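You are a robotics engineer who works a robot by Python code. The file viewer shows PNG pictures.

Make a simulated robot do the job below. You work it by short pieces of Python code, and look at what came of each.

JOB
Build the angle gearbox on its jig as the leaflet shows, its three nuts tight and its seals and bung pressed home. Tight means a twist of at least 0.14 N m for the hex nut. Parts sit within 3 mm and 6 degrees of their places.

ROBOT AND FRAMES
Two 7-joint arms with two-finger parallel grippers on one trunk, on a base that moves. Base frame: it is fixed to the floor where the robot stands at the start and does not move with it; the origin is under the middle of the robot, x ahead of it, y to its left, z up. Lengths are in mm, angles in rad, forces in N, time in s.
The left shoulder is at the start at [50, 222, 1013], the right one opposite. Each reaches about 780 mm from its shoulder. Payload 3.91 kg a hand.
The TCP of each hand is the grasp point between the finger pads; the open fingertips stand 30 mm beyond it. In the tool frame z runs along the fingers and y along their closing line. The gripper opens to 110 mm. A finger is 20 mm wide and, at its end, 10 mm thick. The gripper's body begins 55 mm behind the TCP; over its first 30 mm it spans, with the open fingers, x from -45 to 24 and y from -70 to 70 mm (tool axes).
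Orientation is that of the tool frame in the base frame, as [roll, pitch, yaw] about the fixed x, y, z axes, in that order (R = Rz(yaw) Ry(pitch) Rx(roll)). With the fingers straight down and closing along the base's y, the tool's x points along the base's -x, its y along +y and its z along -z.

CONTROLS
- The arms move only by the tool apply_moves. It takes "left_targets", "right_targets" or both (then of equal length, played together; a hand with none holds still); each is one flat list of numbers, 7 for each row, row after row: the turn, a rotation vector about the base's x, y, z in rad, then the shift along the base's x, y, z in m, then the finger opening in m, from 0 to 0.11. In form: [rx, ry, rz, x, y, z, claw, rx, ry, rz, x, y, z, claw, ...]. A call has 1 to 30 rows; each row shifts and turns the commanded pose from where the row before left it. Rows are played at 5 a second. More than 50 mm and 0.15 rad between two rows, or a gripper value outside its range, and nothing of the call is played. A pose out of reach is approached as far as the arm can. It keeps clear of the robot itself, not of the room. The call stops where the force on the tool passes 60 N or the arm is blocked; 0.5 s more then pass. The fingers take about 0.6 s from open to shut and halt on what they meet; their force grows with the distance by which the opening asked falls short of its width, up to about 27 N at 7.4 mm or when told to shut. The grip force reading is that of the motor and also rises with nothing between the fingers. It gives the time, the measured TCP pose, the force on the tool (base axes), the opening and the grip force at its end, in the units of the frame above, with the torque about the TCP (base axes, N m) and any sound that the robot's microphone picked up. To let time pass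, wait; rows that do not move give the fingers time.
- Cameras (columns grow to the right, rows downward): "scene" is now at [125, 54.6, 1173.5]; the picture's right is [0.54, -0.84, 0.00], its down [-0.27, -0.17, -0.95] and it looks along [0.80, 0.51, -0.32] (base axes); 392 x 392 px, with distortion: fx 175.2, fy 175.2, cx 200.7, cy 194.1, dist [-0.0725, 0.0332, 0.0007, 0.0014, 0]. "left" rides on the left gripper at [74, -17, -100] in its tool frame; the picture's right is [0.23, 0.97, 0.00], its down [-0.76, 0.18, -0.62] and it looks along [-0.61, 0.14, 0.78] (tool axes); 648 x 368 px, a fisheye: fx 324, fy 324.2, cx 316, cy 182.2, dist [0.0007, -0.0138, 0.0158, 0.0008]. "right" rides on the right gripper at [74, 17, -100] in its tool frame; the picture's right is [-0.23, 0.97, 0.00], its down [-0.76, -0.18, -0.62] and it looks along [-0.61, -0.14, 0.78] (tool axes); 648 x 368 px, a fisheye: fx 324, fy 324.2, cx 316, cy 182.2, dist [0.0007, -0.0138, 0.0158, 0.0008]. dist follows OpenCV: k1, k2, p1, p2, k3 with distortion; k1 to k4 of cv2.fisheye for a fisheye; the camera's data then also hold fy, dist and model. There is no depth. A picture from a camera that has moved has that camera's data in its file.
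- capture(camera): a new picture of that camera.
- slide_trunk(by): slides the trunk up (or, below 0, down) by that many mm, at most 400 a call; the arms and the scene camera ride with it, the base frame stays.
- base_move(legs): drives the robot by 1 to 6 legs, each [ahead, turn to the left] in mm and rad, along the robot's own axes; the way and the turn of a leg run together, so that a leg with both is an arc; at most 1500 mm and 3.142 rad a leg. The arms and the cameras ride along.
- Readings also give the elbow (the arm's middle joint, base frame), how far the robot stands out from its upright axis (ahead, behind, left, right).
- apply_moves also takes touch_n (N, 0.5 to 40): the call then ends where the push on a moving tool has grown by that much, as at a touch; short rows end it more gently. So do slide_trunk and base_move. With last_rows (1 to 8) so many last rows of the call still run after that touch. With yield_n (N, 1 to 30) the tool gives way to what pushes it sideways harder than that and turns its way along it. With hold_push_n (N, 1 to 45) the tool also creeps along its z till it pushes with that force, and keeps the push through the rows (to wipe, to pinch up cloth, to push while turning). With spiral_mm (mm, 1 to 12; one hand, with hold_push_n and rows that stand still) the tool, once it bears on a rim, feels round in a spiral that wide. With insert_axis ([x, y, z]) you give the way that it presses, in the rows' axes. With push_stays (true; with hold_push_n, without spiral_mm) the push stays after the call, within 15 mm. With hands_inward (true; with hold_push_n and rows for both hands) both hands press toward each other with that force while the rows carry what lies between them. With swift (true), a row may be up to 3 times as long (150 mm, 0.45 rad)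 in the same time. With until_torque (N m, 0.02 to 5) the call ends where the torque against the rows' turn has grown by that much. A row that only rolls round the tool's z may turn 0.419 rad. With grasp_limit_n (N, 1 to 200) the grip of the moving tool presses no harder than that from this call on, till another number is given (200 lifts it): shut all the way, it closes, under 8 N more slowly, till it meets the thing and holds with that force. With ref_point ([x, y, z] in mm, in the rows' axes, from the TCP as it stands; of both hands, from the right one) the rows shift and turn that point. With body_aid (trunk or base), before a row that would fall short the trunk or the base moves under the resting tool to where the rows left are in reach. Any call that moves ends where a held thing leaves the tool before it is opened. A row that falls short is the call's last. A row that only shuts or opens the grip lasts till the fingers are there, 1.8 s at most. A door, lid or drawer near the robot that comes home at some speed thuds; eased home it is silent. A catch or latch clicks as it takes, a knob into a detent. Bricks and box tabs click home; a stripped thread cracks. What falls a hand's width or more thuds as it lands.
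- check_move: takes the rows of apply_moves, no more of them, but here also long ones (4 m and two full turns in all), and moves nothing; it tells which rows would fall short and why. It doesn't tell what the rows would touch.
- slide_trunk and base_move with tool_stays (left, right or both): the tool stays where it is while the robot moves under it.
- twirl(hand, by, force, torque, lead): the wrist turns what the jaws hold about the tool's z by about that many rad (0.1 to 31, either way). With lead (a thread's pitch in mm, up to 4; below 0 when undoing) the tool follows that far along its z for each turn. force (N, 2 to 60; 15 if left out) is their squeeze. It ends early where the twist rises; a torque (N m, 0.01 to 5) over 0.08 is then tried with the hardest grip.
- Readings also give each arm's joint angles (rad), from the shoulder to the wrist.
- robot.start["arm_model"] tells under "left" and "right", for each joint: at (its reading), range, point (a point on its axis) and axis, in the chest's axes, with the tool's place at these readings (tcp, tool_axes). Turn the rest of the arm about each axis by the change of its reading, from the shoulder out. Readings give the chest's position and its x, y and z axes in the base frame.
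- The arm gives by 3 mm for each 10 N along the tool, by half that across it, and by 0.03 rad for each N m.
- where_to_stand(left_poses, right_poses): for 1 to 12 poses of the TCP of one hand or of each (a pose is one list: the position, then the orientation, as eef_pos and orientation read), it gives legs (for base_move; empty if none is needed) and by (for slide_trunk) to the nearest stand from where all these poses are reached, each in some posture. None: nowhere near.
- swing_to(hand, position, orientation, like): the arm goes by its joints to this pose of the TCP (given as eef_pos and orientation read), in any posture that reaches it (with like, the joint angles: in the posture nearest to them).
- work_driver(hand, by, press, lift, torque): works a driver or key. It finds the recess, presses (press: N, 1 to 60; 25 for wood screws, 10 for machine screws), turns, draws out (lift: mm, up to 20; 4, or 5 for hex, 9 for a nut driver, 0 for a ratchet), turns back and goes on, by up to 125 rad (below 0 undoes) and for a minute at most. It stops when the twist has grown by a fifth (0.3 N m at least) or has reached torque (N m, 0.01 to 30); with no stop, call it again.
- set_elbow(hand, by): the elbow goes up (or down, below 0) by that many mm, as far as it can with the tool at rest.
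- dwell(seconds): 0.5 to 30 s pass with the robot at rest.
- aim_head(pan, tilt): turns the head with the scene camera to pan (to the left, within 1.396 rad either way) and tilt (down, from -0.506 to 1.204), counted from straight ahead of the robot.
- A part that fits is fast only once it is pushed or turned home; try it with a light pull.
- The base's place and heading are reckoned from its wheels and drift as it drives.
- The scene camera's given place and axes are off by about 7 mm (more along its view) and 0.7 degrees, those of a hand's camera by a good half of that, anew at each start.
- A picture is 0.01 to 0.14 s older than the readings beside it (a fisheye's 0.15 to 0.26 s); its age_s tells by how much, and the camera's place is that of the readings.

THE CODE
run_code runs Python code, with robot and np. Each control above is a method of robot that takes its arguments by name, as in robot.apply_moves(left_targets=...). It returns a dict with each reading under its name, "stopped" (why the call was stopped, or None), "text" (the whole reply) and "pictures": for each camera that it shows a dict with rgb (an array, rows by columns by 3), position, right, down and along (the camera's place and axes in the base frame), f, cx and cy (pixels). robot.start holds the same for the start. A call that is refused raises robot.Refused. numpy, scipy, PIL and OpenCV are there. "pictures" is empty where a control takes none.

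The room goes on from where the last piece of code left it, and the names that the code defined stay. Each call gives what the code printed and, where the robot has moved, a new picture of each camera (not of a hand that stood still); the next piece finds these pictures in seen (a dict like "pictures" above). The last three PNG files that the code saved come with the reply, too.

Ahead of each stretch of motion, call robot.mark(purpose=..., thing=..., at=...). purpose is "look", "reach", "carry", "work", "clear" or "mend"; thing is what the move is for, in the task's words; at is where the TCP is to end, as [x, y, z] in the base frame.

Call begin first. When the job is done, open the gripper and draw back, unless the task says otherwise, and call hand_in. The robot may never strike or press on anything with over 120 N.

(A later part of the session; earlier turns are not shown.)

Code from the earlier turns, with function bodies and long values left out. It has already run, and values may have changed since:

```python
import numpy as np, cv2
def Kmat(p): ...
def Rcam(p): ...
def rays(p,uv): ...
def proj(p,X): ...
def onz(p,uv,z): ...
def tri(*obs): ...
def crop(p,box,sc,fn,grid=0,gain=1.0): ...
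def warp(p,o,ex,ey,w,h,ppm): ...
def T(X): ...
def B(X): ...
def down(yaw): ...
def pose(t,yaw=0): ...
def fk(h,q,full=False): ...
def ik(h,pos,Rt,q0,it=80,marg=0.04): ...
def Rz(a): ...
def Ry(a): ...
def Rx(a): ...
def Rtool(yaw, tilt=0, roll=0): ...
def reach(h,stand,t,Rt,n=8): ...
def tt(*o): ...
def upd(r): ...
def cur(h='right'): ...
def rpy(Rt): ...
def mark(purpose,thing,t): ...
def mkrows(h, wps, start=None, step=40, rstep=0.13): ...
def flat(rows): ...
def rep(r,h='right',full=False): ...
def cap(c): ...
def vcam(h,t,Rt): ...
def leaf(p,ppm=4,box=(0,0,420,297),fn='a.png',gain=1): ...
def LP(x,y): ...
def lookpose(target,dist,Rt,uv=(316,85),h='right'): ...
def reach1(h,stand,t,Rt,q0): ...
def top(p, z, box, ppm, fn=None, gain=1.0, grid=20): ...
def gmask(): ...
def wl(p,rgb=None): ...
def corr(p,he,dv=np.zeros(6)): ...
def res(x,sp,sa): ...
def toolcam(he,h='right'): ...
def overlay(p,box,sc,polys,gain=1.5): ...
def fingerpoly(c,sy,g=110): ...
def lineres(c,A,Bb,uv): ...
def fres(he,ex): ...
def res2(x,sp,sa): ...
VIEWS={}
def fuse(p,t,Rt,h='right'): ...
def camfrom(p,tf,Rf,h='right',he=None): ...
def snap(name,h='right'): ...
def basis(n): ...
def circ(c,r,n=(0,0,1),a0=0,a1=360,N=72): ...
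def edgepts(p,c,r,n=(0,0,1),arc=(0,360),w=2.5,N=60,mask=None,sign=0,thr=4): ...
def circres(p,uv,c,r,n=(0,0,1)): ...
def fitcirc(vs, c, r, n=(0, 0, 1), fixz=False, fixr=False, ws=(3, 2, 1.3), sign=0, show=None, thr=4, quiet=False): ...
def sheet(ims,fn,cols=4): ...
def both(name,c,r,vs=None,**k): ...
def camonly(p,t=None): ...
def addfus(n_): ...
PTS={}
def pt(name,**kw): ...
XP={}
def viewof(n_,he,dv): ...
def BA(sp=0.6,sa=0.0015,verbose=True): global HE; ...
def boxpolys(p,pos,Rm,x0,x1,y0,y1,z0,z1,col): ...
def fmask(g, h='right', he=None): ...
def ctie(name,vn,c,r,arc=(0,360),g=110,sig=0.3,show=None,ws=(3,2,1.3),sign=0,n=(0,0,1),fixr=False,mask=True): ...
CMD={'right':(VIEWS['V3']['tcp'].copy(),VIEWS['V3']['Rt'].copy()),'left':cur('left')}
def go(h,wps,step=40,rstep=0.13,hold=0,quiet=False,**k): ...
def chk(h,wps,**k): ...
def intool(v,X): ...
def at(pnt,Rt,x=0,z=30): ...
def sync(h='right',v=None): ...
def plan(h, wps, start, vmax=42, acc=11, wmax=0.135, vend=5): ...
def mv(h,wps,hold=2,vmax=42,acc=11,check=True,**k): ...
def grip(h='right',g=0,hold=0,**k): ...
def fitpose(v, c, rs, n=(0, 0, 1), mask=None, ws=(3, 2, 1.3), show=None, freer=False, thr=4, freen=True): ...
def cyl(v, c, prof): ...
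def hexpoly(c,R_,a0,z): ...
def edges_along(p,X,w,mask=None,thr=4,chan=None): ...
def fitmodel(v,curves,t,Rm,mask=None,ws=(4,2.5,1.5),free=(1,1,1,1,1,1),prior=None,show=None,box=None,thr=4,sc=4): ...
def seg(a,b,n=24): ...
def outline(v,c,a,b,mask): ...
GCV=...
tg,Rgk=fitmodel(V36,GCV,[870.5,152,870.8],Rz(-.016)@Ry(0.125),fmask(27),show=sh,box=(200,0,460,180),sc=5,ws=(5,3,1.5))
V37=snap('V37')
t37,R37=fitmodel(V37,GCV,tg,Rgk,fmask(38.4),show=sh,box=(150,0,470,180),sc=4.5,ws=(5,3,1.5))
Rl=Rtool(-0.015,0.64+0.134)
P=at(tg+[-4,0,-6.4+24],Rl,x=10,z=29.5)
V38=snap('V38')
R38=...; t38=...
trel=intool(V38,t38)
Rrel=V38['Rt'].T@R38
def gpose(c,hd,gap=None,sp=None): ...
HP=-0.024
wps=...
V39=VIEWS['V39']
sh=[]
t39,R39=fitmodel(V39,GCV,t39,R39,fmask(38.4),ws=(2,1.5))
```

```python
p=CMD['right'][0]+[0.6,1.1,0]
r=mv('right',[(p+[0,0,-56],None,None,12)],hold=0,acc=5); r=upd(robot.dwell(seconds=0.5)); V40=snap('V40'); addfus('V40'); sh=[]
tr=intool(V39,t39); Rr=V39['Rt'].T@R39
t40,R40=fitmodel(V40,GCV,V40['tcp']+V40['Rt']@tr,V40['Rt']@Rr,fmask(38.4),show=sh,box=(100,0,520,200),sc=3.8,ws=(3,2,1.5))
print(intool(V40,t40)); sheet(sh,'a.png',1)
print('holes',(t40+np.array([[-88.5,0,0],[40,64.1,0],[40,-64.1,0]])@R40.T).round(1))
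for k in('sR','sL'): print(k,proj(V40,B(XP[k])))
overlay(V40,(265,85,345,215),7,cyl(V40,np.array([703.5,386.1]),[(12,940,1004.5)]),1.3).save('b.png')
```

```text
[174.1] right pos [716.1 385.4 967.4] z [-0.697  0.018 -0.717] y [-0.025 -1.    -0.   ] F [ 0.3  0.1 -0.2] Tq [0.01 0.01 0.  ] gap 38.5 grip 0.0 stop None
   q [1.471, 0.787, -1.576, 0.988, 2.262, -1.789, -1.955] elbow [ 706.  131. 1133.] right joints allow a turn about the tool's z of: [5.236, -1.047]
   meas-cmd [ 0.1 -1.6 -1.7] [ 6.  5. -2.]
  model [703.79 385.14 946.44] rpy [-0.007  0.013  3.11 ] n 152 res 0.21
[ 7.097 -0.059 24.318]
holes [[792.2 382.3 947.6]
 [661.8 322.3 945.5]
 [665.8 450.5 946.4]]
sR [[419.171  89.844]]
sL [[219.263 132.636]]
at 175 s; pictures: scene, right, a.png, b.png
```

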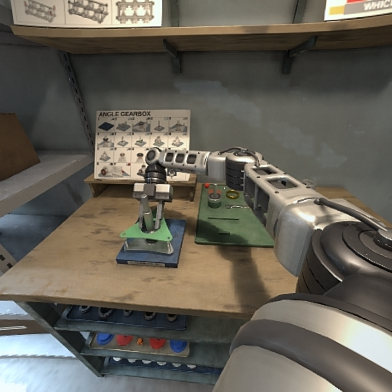

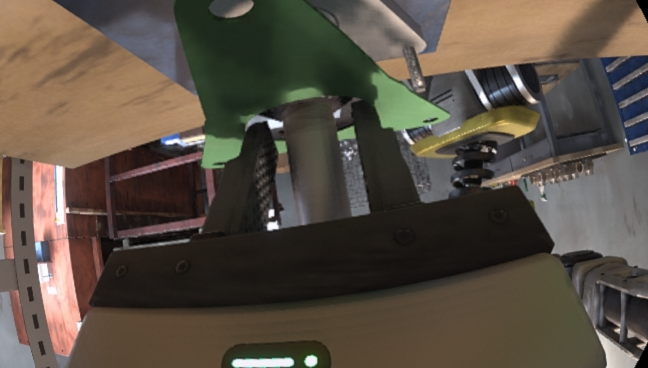

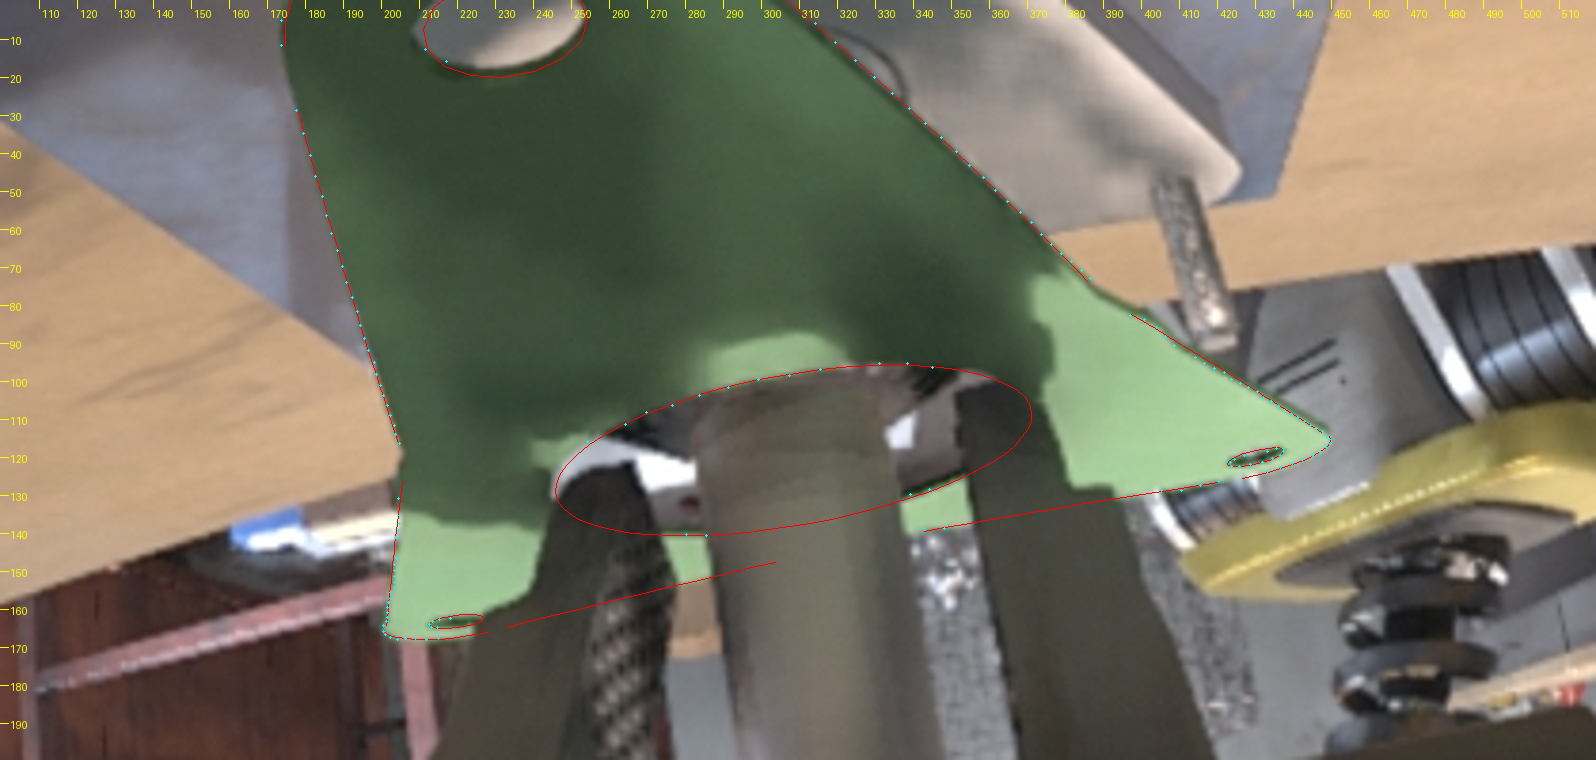

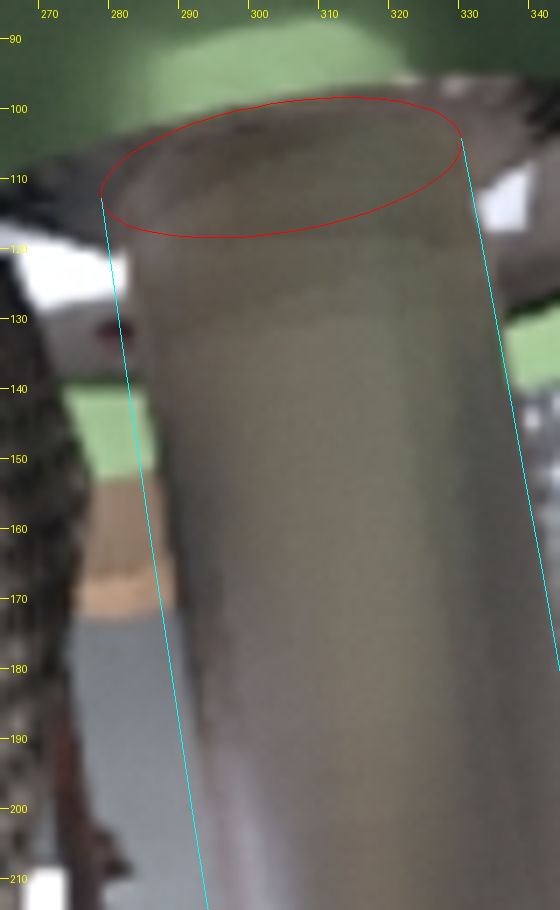

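```python
p=CMD['right'][0]+[-0.3,0.6,0]
r=go('right',[(p,None,43)],quiet=True)
mark('clear','gasket',p)
r=go('right',[(None,None,33)],hold=3); V41=snap('V41'); addfus('V41')
crop(V41,(100,0,520,200),3.8,'a.png',10,1.2)
crop(cap('scene'),(105,185,200,275),10,'b.png',10,1.2)
```

```text
[176.1] right pos [715.  385.9 970. ] z [-0.697  0.018 -0.717] y [-0.025 -1.    -0.   ] F [ 0.3 -0.2  0.3] Tq [ 0.   -0.02  0.01] gap 35.4 grip 0.0 stop None
   q [1.473, 0.785, -1.574, 0.988, 2.262, -1.787, -1.951] elbow [ 706.  130. 1133.] right_mean force: [0.12, -0.24, 0.3] | right joints allow a turn about the tool's z of: [5.236, -1.047]
   meas-cmd [-0.7 -1.7  0.9] [ 6.  5. -2.]
at 176 s; pictures: scene, right, a.png, b.png
```

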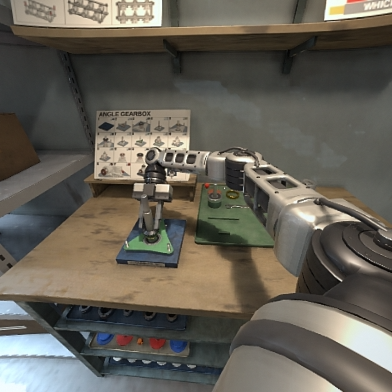

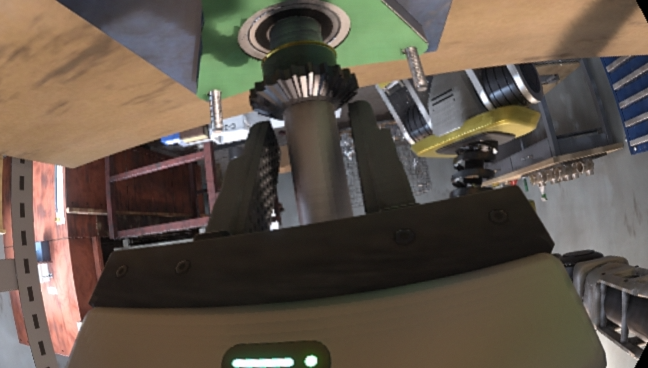

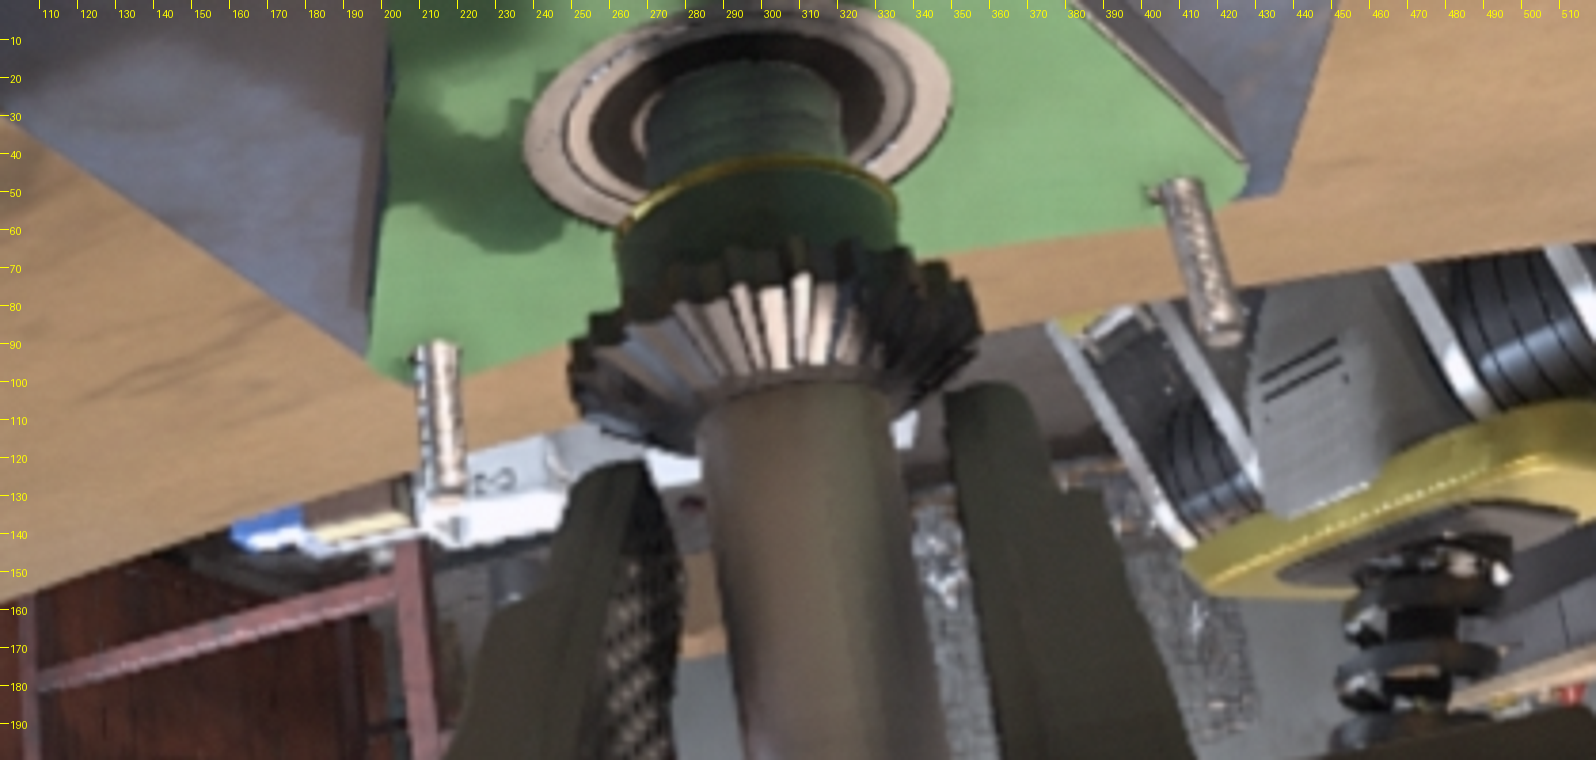

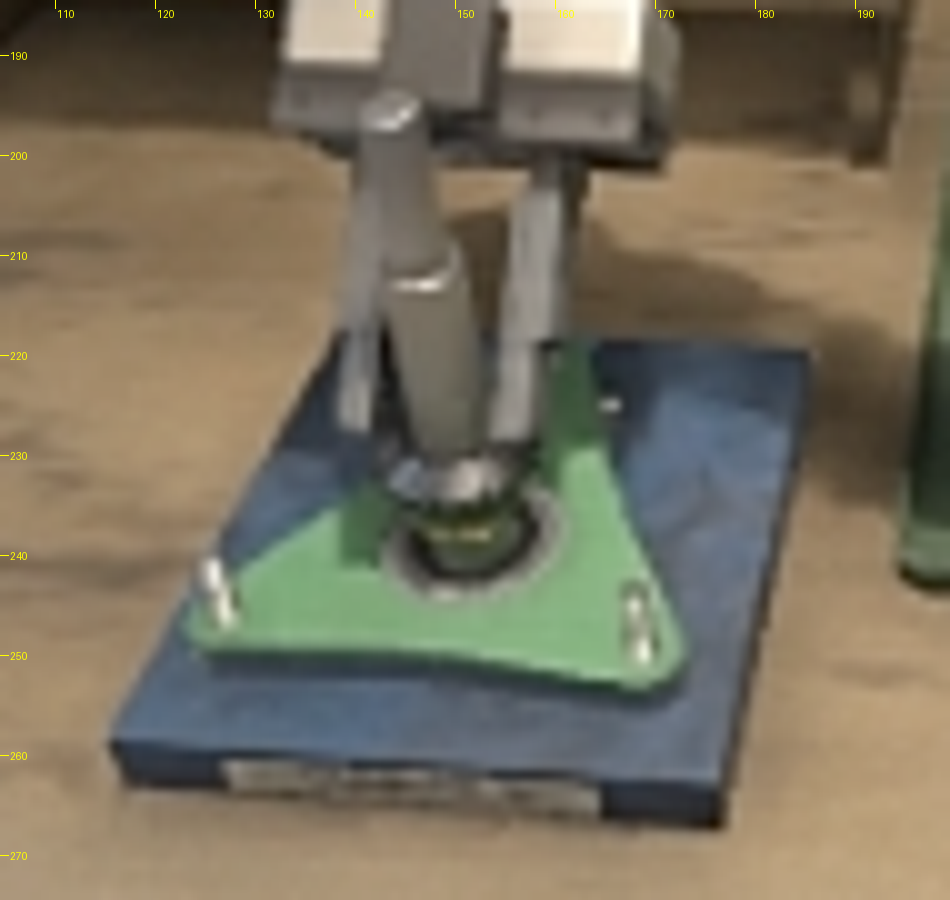

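```python
addfus('V23'); addfus('V28'); addfus('V27')
pt('sR',V41=(421.7,90),V40=(420.5,90)); pt('sL',V41=(216.3,131.5))
sheet([crop(VIEWS['V26'],(110,100,180,170),7,None,10,1.3),crop(VIEWS['V28'],(70,110,140,180),7,None,10,1.3),crop(VIEWS['V23'],(578,10,648,80),7,None,10,1.3),crop(VIEWS['V13'],(240,60,310,130),7,None,10,1.3),crop(VIEWS['V10'],(70,205,140,275),7,None,10,1.3),crop(VIEWS['V17'],(130,60,200,130),7,None,10,1.3)],'a.png',3)
sheet([crop(VIEWS['V36'],(0,180,130,330),6,None,10,1.3),crop(VIEWS['V26'],(0,0,170,330),2.8,None,10,1.3)],'b.png')
crop(VIEWS['V22'],(390,0,648,270),4.5,'c.png',10,1.3)
```

```text
at 176 s; pictures: a.png, b.png, c.png
```

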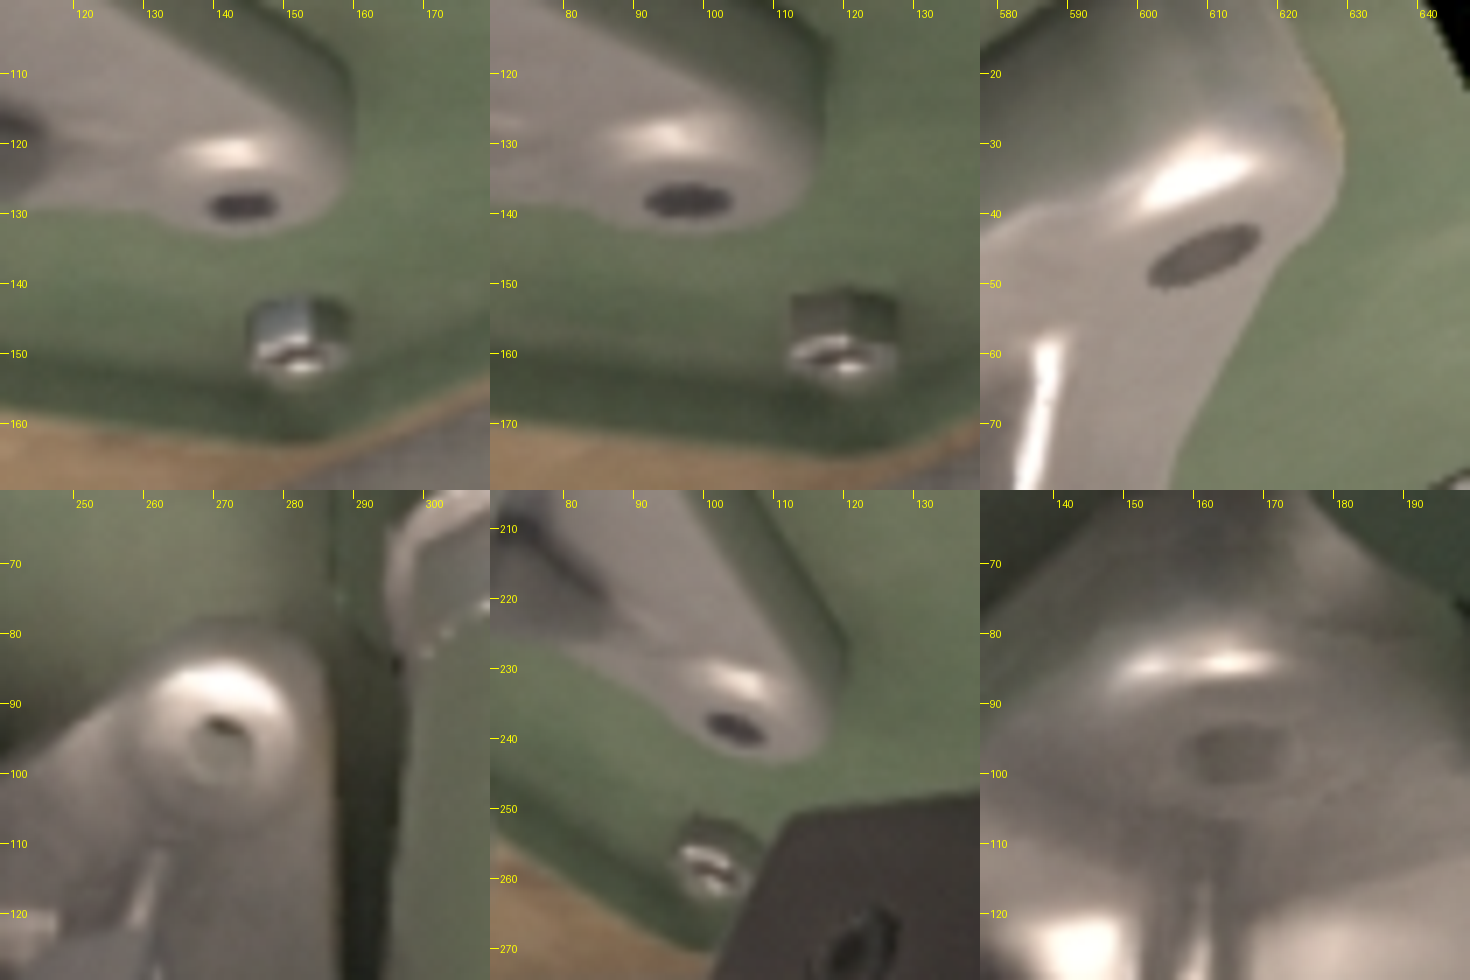

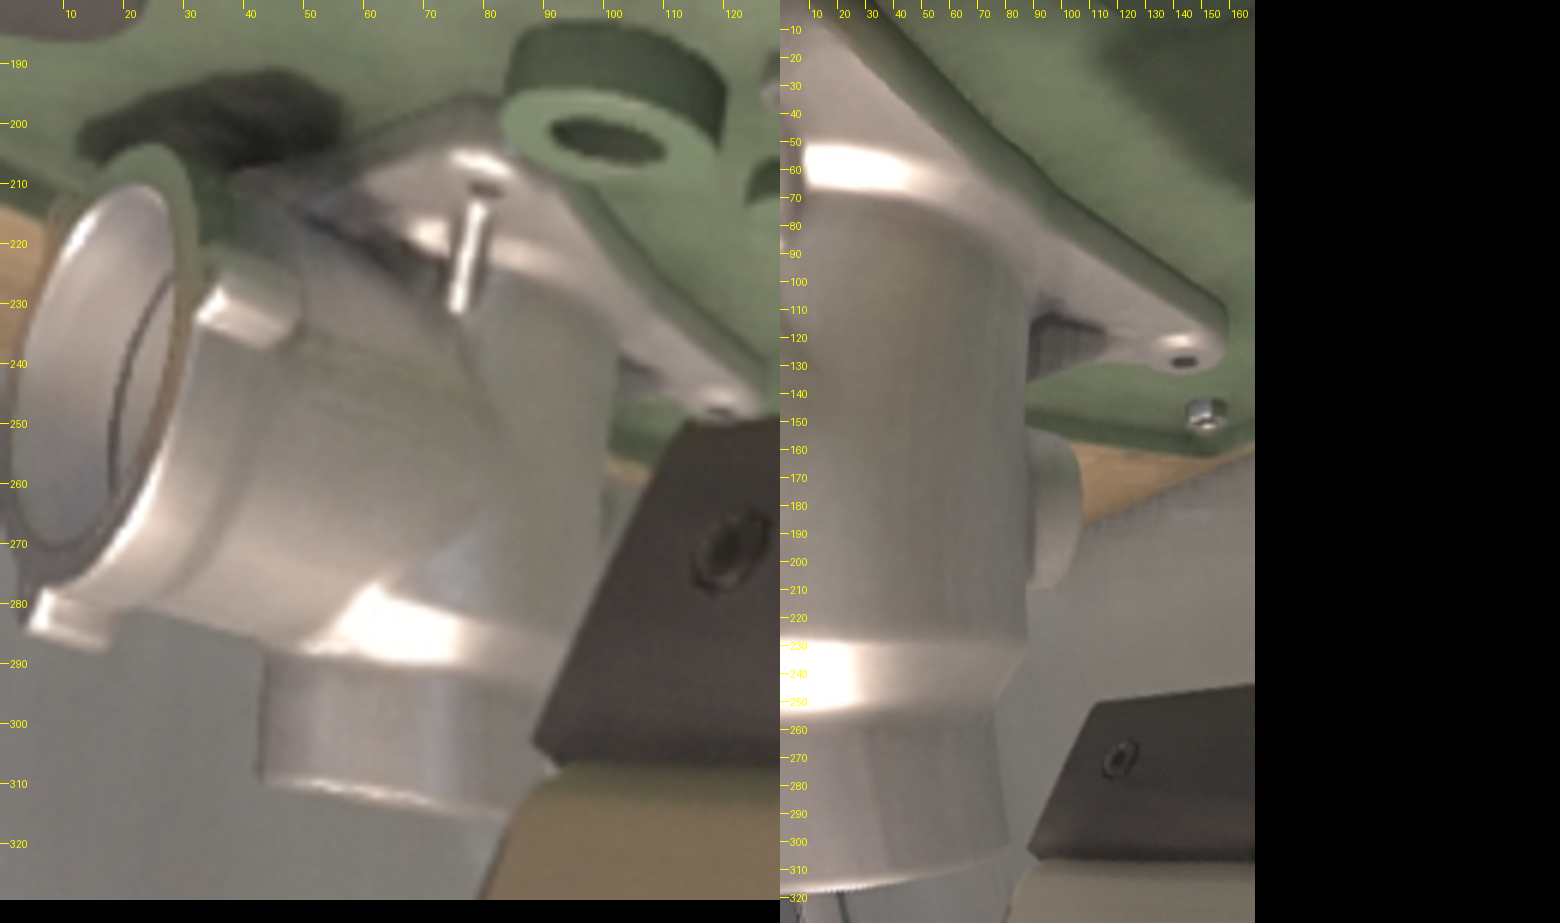

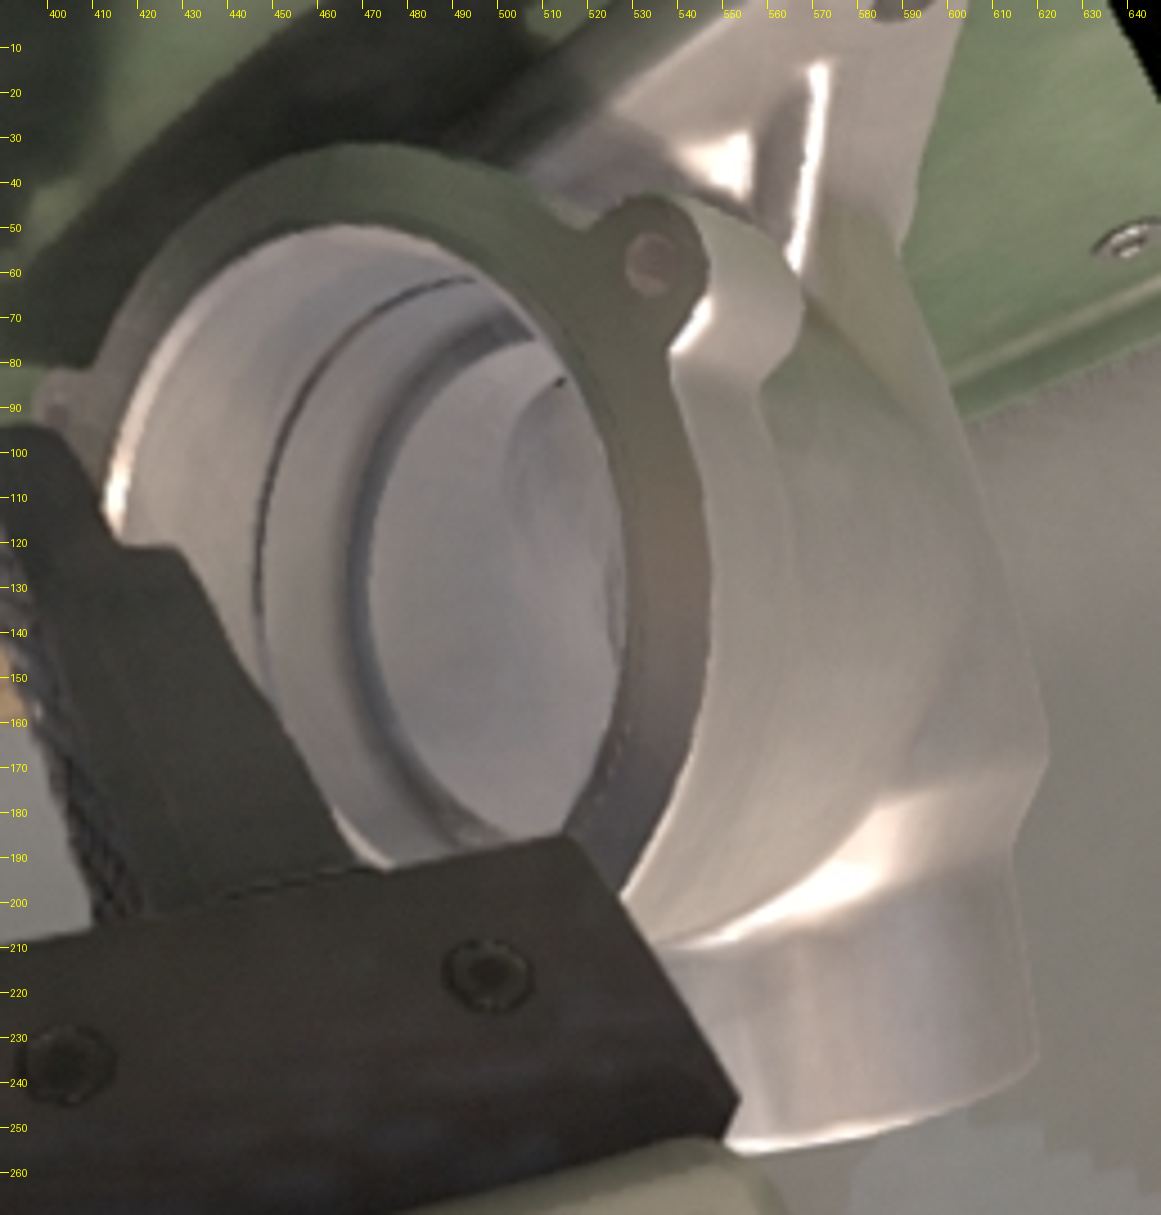

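```python
pt('hA',V26=(144.2,128.8),V28=(97.7,138.3),V10=(104.6,238.8),V1=(102.7,200.5),V36=(119.7,248,0.8))
pt('hL',V23=(609.6,46),V13=(271.2,96.6),V17=(166.3,97.2),V2=(323,197.3),V36=(80.3,210.7))
pt('nutC',V26=(152.2,150.3),V28=(119.7,160.7),V10=(101.3,259))
pt('washB',V22=(639.5,52.3),V28=(200.7,92.5,0.7))
pt('washC',V23=(107,101.7)); pt('nutB',V36=(185.3,229.3))
BA(verbose=False)
for k in('hA','hL','nutC','washB','washC','nutB','sR','sL','sA'): print(k,XP[k].round(1),[round(float(np.linalg.norm(proj(VIEWS[o[0]],B(XP[k]))[0]-o[1])),1) for o in PTS[k]])
d=XP['hL']-XP['hA']; hh=np.arctan2(d[1],d[0])-np.arctan2(64.1,-128.5); print('dist',np.hypot(*d[:2]),'expected',np.hypot(128.5,64.1),'heading',hh)
HC=(XP['hA']+XP['hL'])/2-Rz(hh)@np.array([(88.5-40)/2,32.05,0]); print(HC)
V22=VIEWS['V22']; sh=[]
nport=-Rz(hh)[:,0]
cp,rp=fitcirc([(V22,(0,360),fmask(68)),(VIEWS['V23'],(0,360),fmask(50)),(VIEWS['V36'],(0,360),fmask(27))],np.r_[HC[:2],912]+nport*82,32,n=nport,show=sh,ws=(7,4,2,1.5))
prof=[(37,880,950),(29.5,958,983)]
sheet([overlay(VIEWS['V36'],(0,180,130,330),4,cyl(VIEWS['V36'],HC[:2],prof),1.3),overlay(VIEWS['V26'],(0,0,170,330),2,cyl(VIEWS['V26'],HC[:2],prof),1.3),overlay(V22,(450,60,648,280),3,cyl(V22,HC[:2],prof),1.3)],'b.png')
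sheet(sh,'a.png')
```

```text
HE [ 1.45  2.89 -4.87] [-4.2 -1.5  3.3] sd [0.17 0.3  0.28 1.13 0.84 0.64] ex [-0.35 -0.75  0.88] rms 0.45
hA [1048.1 -185.9  877.6] [0.3, 0.2, 0.1, 0.3, 0.2]
hL [ 920.7 -120.3  877.5] [0.2, 0.4, 0.1, 0.5, 0.2]
nutC [1096.5 -244.5  869.7] [0.1, 0.1, 0.2, 0.1, 0.2]
washB [1079.3 -128.   864.4] [0.4, 0.5, 0.3, 0.3, 0.0, 0.2, 0.3, 0.7]
washC [ 739.5 -215.6  863.7] [0.2, 0.3, 0.1]
nutB [1041.2  -58.5  868.1] [0.5, 0.1, 0.6, 1.7, 0.6]
sR [661.2 323.7 926.1] [1.0, 0.3, 0.5, 1.0, 0.6, 0.3, 0.2]
sL [664.9 451.2 925.4] [0.6, 0.4, 1.8, 0.3, 0.4]
sA [790.3 383.6 926.1] [0.2, 0.2]
dist 143.29787772951616 expected 143.6003481889929 heading -0.012969927782300328
[ 959.729 -184.807  877.545]
  circle [ 876.19 -183.46  917.8 ] dia 66.12 n [32, 26, 48] med res 0.20
at 176 s; pictures: b.png, a.png
```

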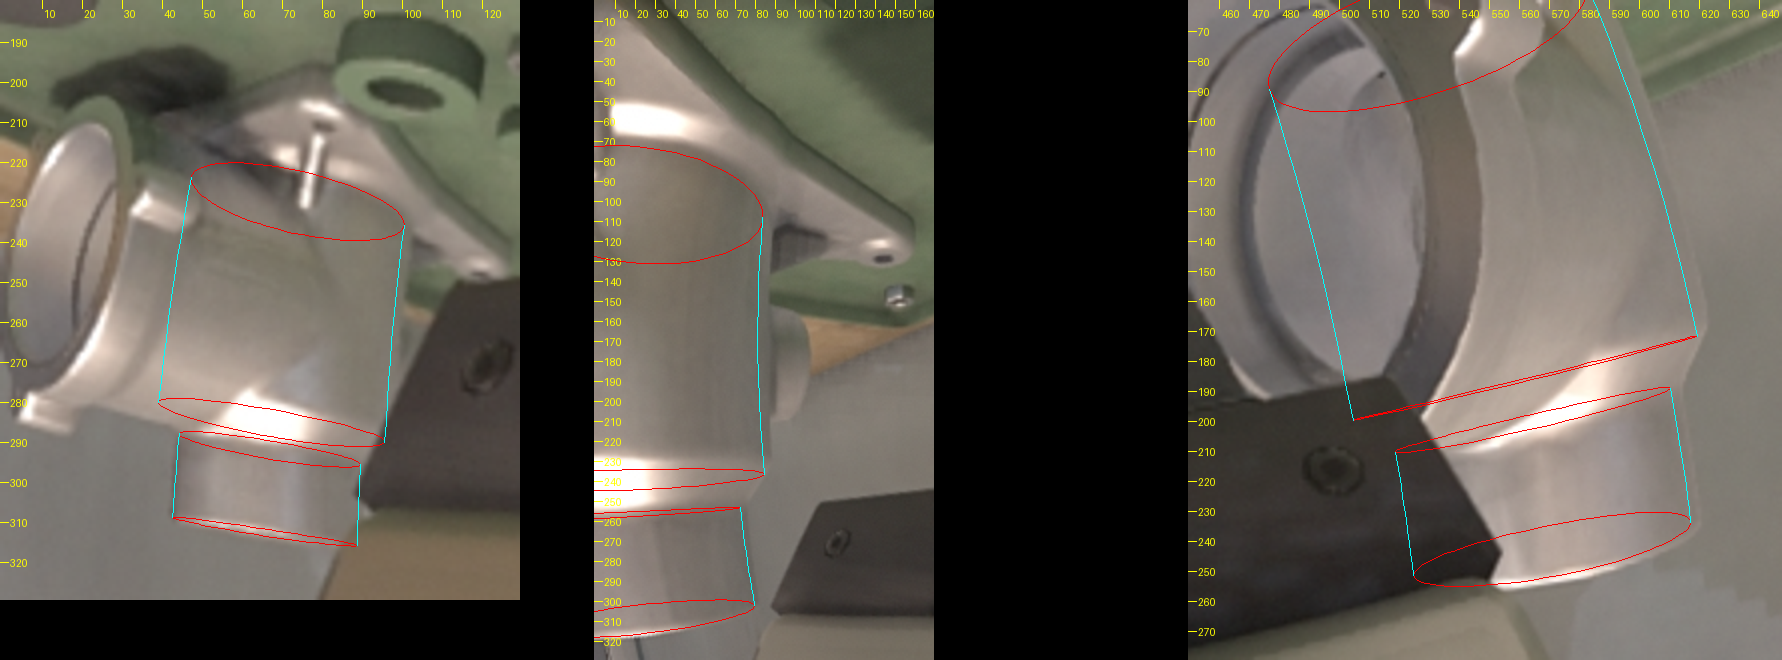

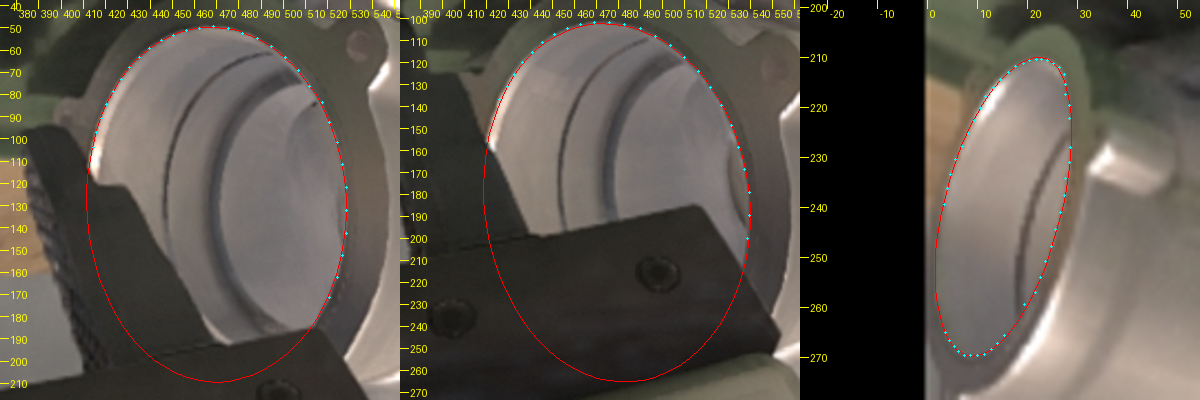

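```python
sync('right',VIEWS['V41']); p,R0=CMD['right']
out=[(p-55*R0[:,2],None,None),([800,270,1060],Rtool(1.6,0.45),70),([880,0,1060],Rtool(0.1,0.35),84)]
for yaw,tl in((-0.3,0.35),(-0.6,0.35),(-0.9,0.3),(-0.6,0.5),(-0.9,0.45),(-1.2,0.35)):
    Rh=Rtool(yaw,tl); Gh=at([HC[0],HC[1],966],Rh,x=0,z=26); Ph=Gh+[703.5-HC[0],386.2-HC[1],35]
    print(yaw,tl,chk('right',out+[(Gh+[0,0,45],Rh,84),(Gh,Rh,84),(Gh+[-30,30,60],None,None),(Ph+[90,-150,170],None,None),(Ph+[0,0,170],None,None),(Ph,None,None)]))
```

```text
-0.3 0.35 True
-0.6 0.35 True
21 rows: right hand would fall short: row 19 (row 19: joint 2, 6 at its end (1 is at the shoulder); short by 8.0 mm and 0.0 rad; another posture of the arm reaches the last pose; with body_aid the robot looks for a place from which the rows are in reach)
-0.9 0.3 False
20 rows: right hand would fall short: row 18 (row 18: joint 2, 6 at its end (1 is at the shoulder); short by 18.0 mm and 0.0 rad; another posture of the arm reaches the last pose; with body_aid the robot looks for a place from which the rows are in reach)
-0.6 0.5 False
21 rows: right hand would fall short: row 19, 20 (row 19: joint 2, 6 at its end (1 is at the shoulder); short by 45.0 mm and 0.0 rad; another posture of the arm reaches the last pose; with body_aid the robot looks for a place from which the rows are in reach)
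-0.9 0.45 False
21 rows: right hand would fall short: row 19, 20 (row 19: joint 2, 6 at its end (1 is at the shoulder); short by 45.0 mm and 0.0 rad; another posture of the arm reaches the last pose; with body_aid the robot looks for a place from which the rows are in reach)
-1.2 0.35 False
at 176 s; pictures: scene
```

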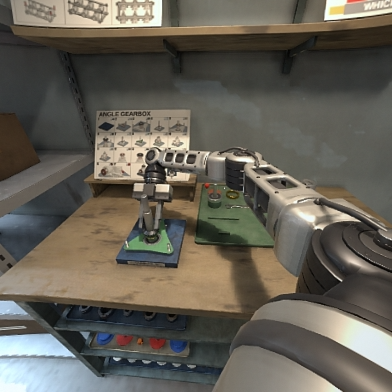

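```python
Rh=Rtool(-0.6,0.27); Gh=at([HC[0],HC[1],963],Rh,x=2.5,z=30)
mark('clear','gasket',p-55*R0[:,2])
r=mv('right',[(None,None,42),(p-55*R0[:,2],None,46)],hold=0,quiet=True)
mark('reach','housing',Gh)
r=mv('right',[([800,270,1050],Rtool(1.6,0.45),70),([885,-20,1055],Rtool(0.0,0.3),84),(Gh+[-6,4,50],Rh,84),(Gh+[0,0,34],Rh,84,14)],hold=2); V42=snap('V42'); addfus('V42'); sh=[]
fitcirc([(V42,(0,360),fmask(84))],[HC[0],HC[1],983.5],30,fixz=True,show=sh)
fitcirc([(V42,(0,360),fmask(84))],[HC[0],HC[1],983.5],22,fixz=True,show=sh,ws=(5,3,1.5))
sheet(sh,'a.png'); crop(V42,(130,0,520,250),4,'b.png',10,1.1)
```

```text
[185.1] right pos [ 956.8 -181.6 1027.7] z [ 0.219 -0.144 -0.965] y [0.563 0.826 0.004] F [-0.9 -0.5  0.4] Tq [-0.02  0.01 -0.01] gap 83.6 grip 0.0 stop None
   q [1.726, 1.719, -1.384, 0.799, 1.175, -1.567, 0.548] elbow [ 633. -124. 1151.] right_mean force: [-0.08, 0.29, -0.17] | right joints allow a turn about the tool's z of: [2.443, -3.491]
   meas-cmd [1.7 0.  1.1] [6. 2. 2.]
  circle [ 960.24 -184.32  983.5 ] dia 60.78 n [46] med res 0.19
  circle [ 960.19 -184.34  983.5 ] dia 44.95 n [38] med res 0.10
at 185 s; pictures: scene, right, a.png, b.png
```

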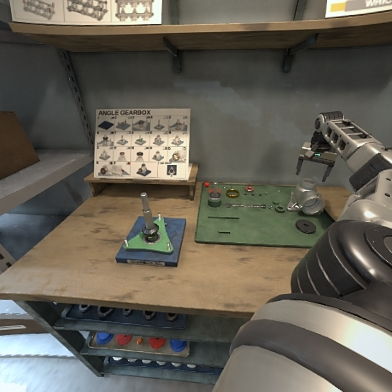

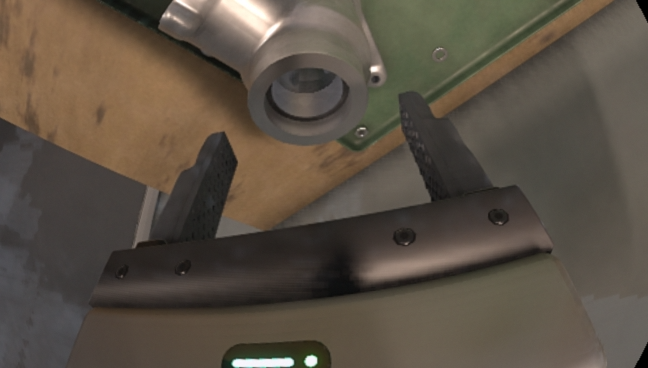

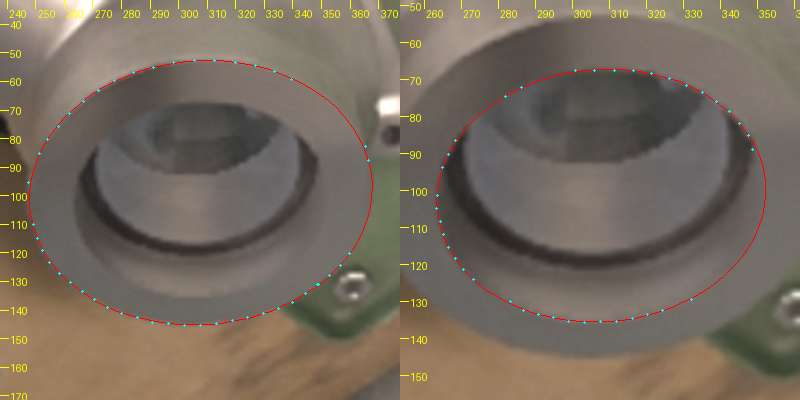

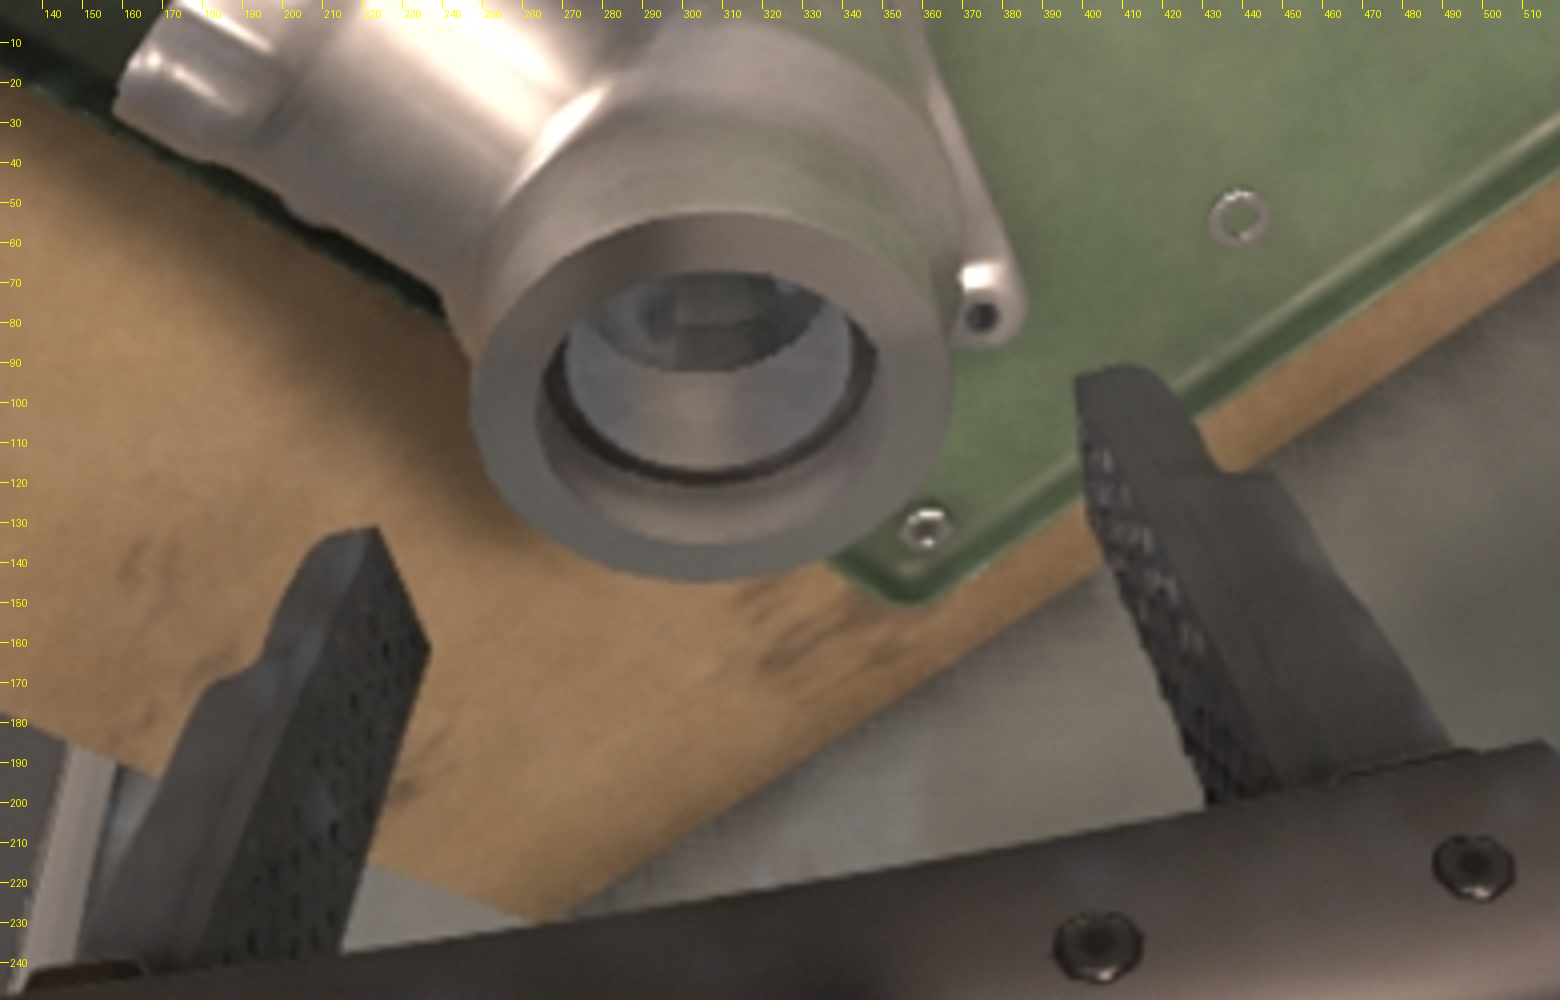

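```python
pt('hA',V42=(374.8,78.4)); pt('nutC',V42=(361,131.7)); pt('washB',V42=(439,53.7))
sync('right',V42); Gh=at([960.1,-184.4,963],Rh,x=2.5,z=30)
r=mv('right',[(Gh,Rh,76,9)],hold=0,check=False)
r=grip(hold=1); V43=snap('V43')
mark('carry','housing',Gh+[703.5-960.1,386.2+184.4,35])
r=mv('right',[(CMD['right'][0]+[-3,3,22],None,None,7)],hold=2,check=False); V44=snap('V44')
sheet([crop(V43,(130,0,460,200),4,None,10,1.1),crop(V44,(130,0,460,200),4,None,10,1.1)],'a.png',1)
```

```text
[186.5] right pos [ 954.8 -180.1  993.7] z [ 0.22  -0.156 -0.963] y [ 0.564  0.825 -0.004] F [-0.3  0.   0. ] Tq [ 0.    0.01 -0.03] gap 75.7 grip 0.0 stop None
   q [1.691, 1.758, -1.525, 0.853, 1.288, -1.456, 0.606] elbow [ 625. -134. 1148.] right joints allow a turn about the tool's z of: [2.443, -3.491]
   meas-cmd [-0.7  1.2  1.1] [-5.  0.  0.]
[187.2] right pos [ 954.5 -180.5  993.7] z [ 0.219 -0.155 -0.963] y [ 0.564  0.825 -0.004] F [-0.9  0.  -0.8] Tq [ 0.01  0.03 -0.02] gap 61.7 grip 27.5 stop None
   q [1.689, 1.758, -1.524, 0.852, 1.288, -1.457, 0.606] elbow [ 625. -134. 1148.] right_mean force: [-0.63, -0.58, -0.1] | right joints allow a turn about the tool's z of: [2.443, -3.491]
   meas-cmd [-1.   0.8  1.1] [-4.  2.  0.]
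[189.3] right pos [ 952.6 -178.2 1015.1] z [ 0.219 -0.15  -0.964] y [ 0.564  0.825 -0.001] F [ -0.3   0.1 -12.3] Tq [ 0.06 -0.03  0.  ] gap 61.7 grip 27.6 stop None
   q [1.702, 1.759, -1.412, 0.881, 1.21, -1.555, 0.602] elbow [ 624. -135. 1146.] right_mean force: [-0.24, -0.19, -12.09] | right joints allow a turn about the tool's z of: [2.443, -3.491]
   meas-cmd [0.1 0.  0.5] [0. 1. 0.]
at 189 s; pictures: scene, right, a.png
```

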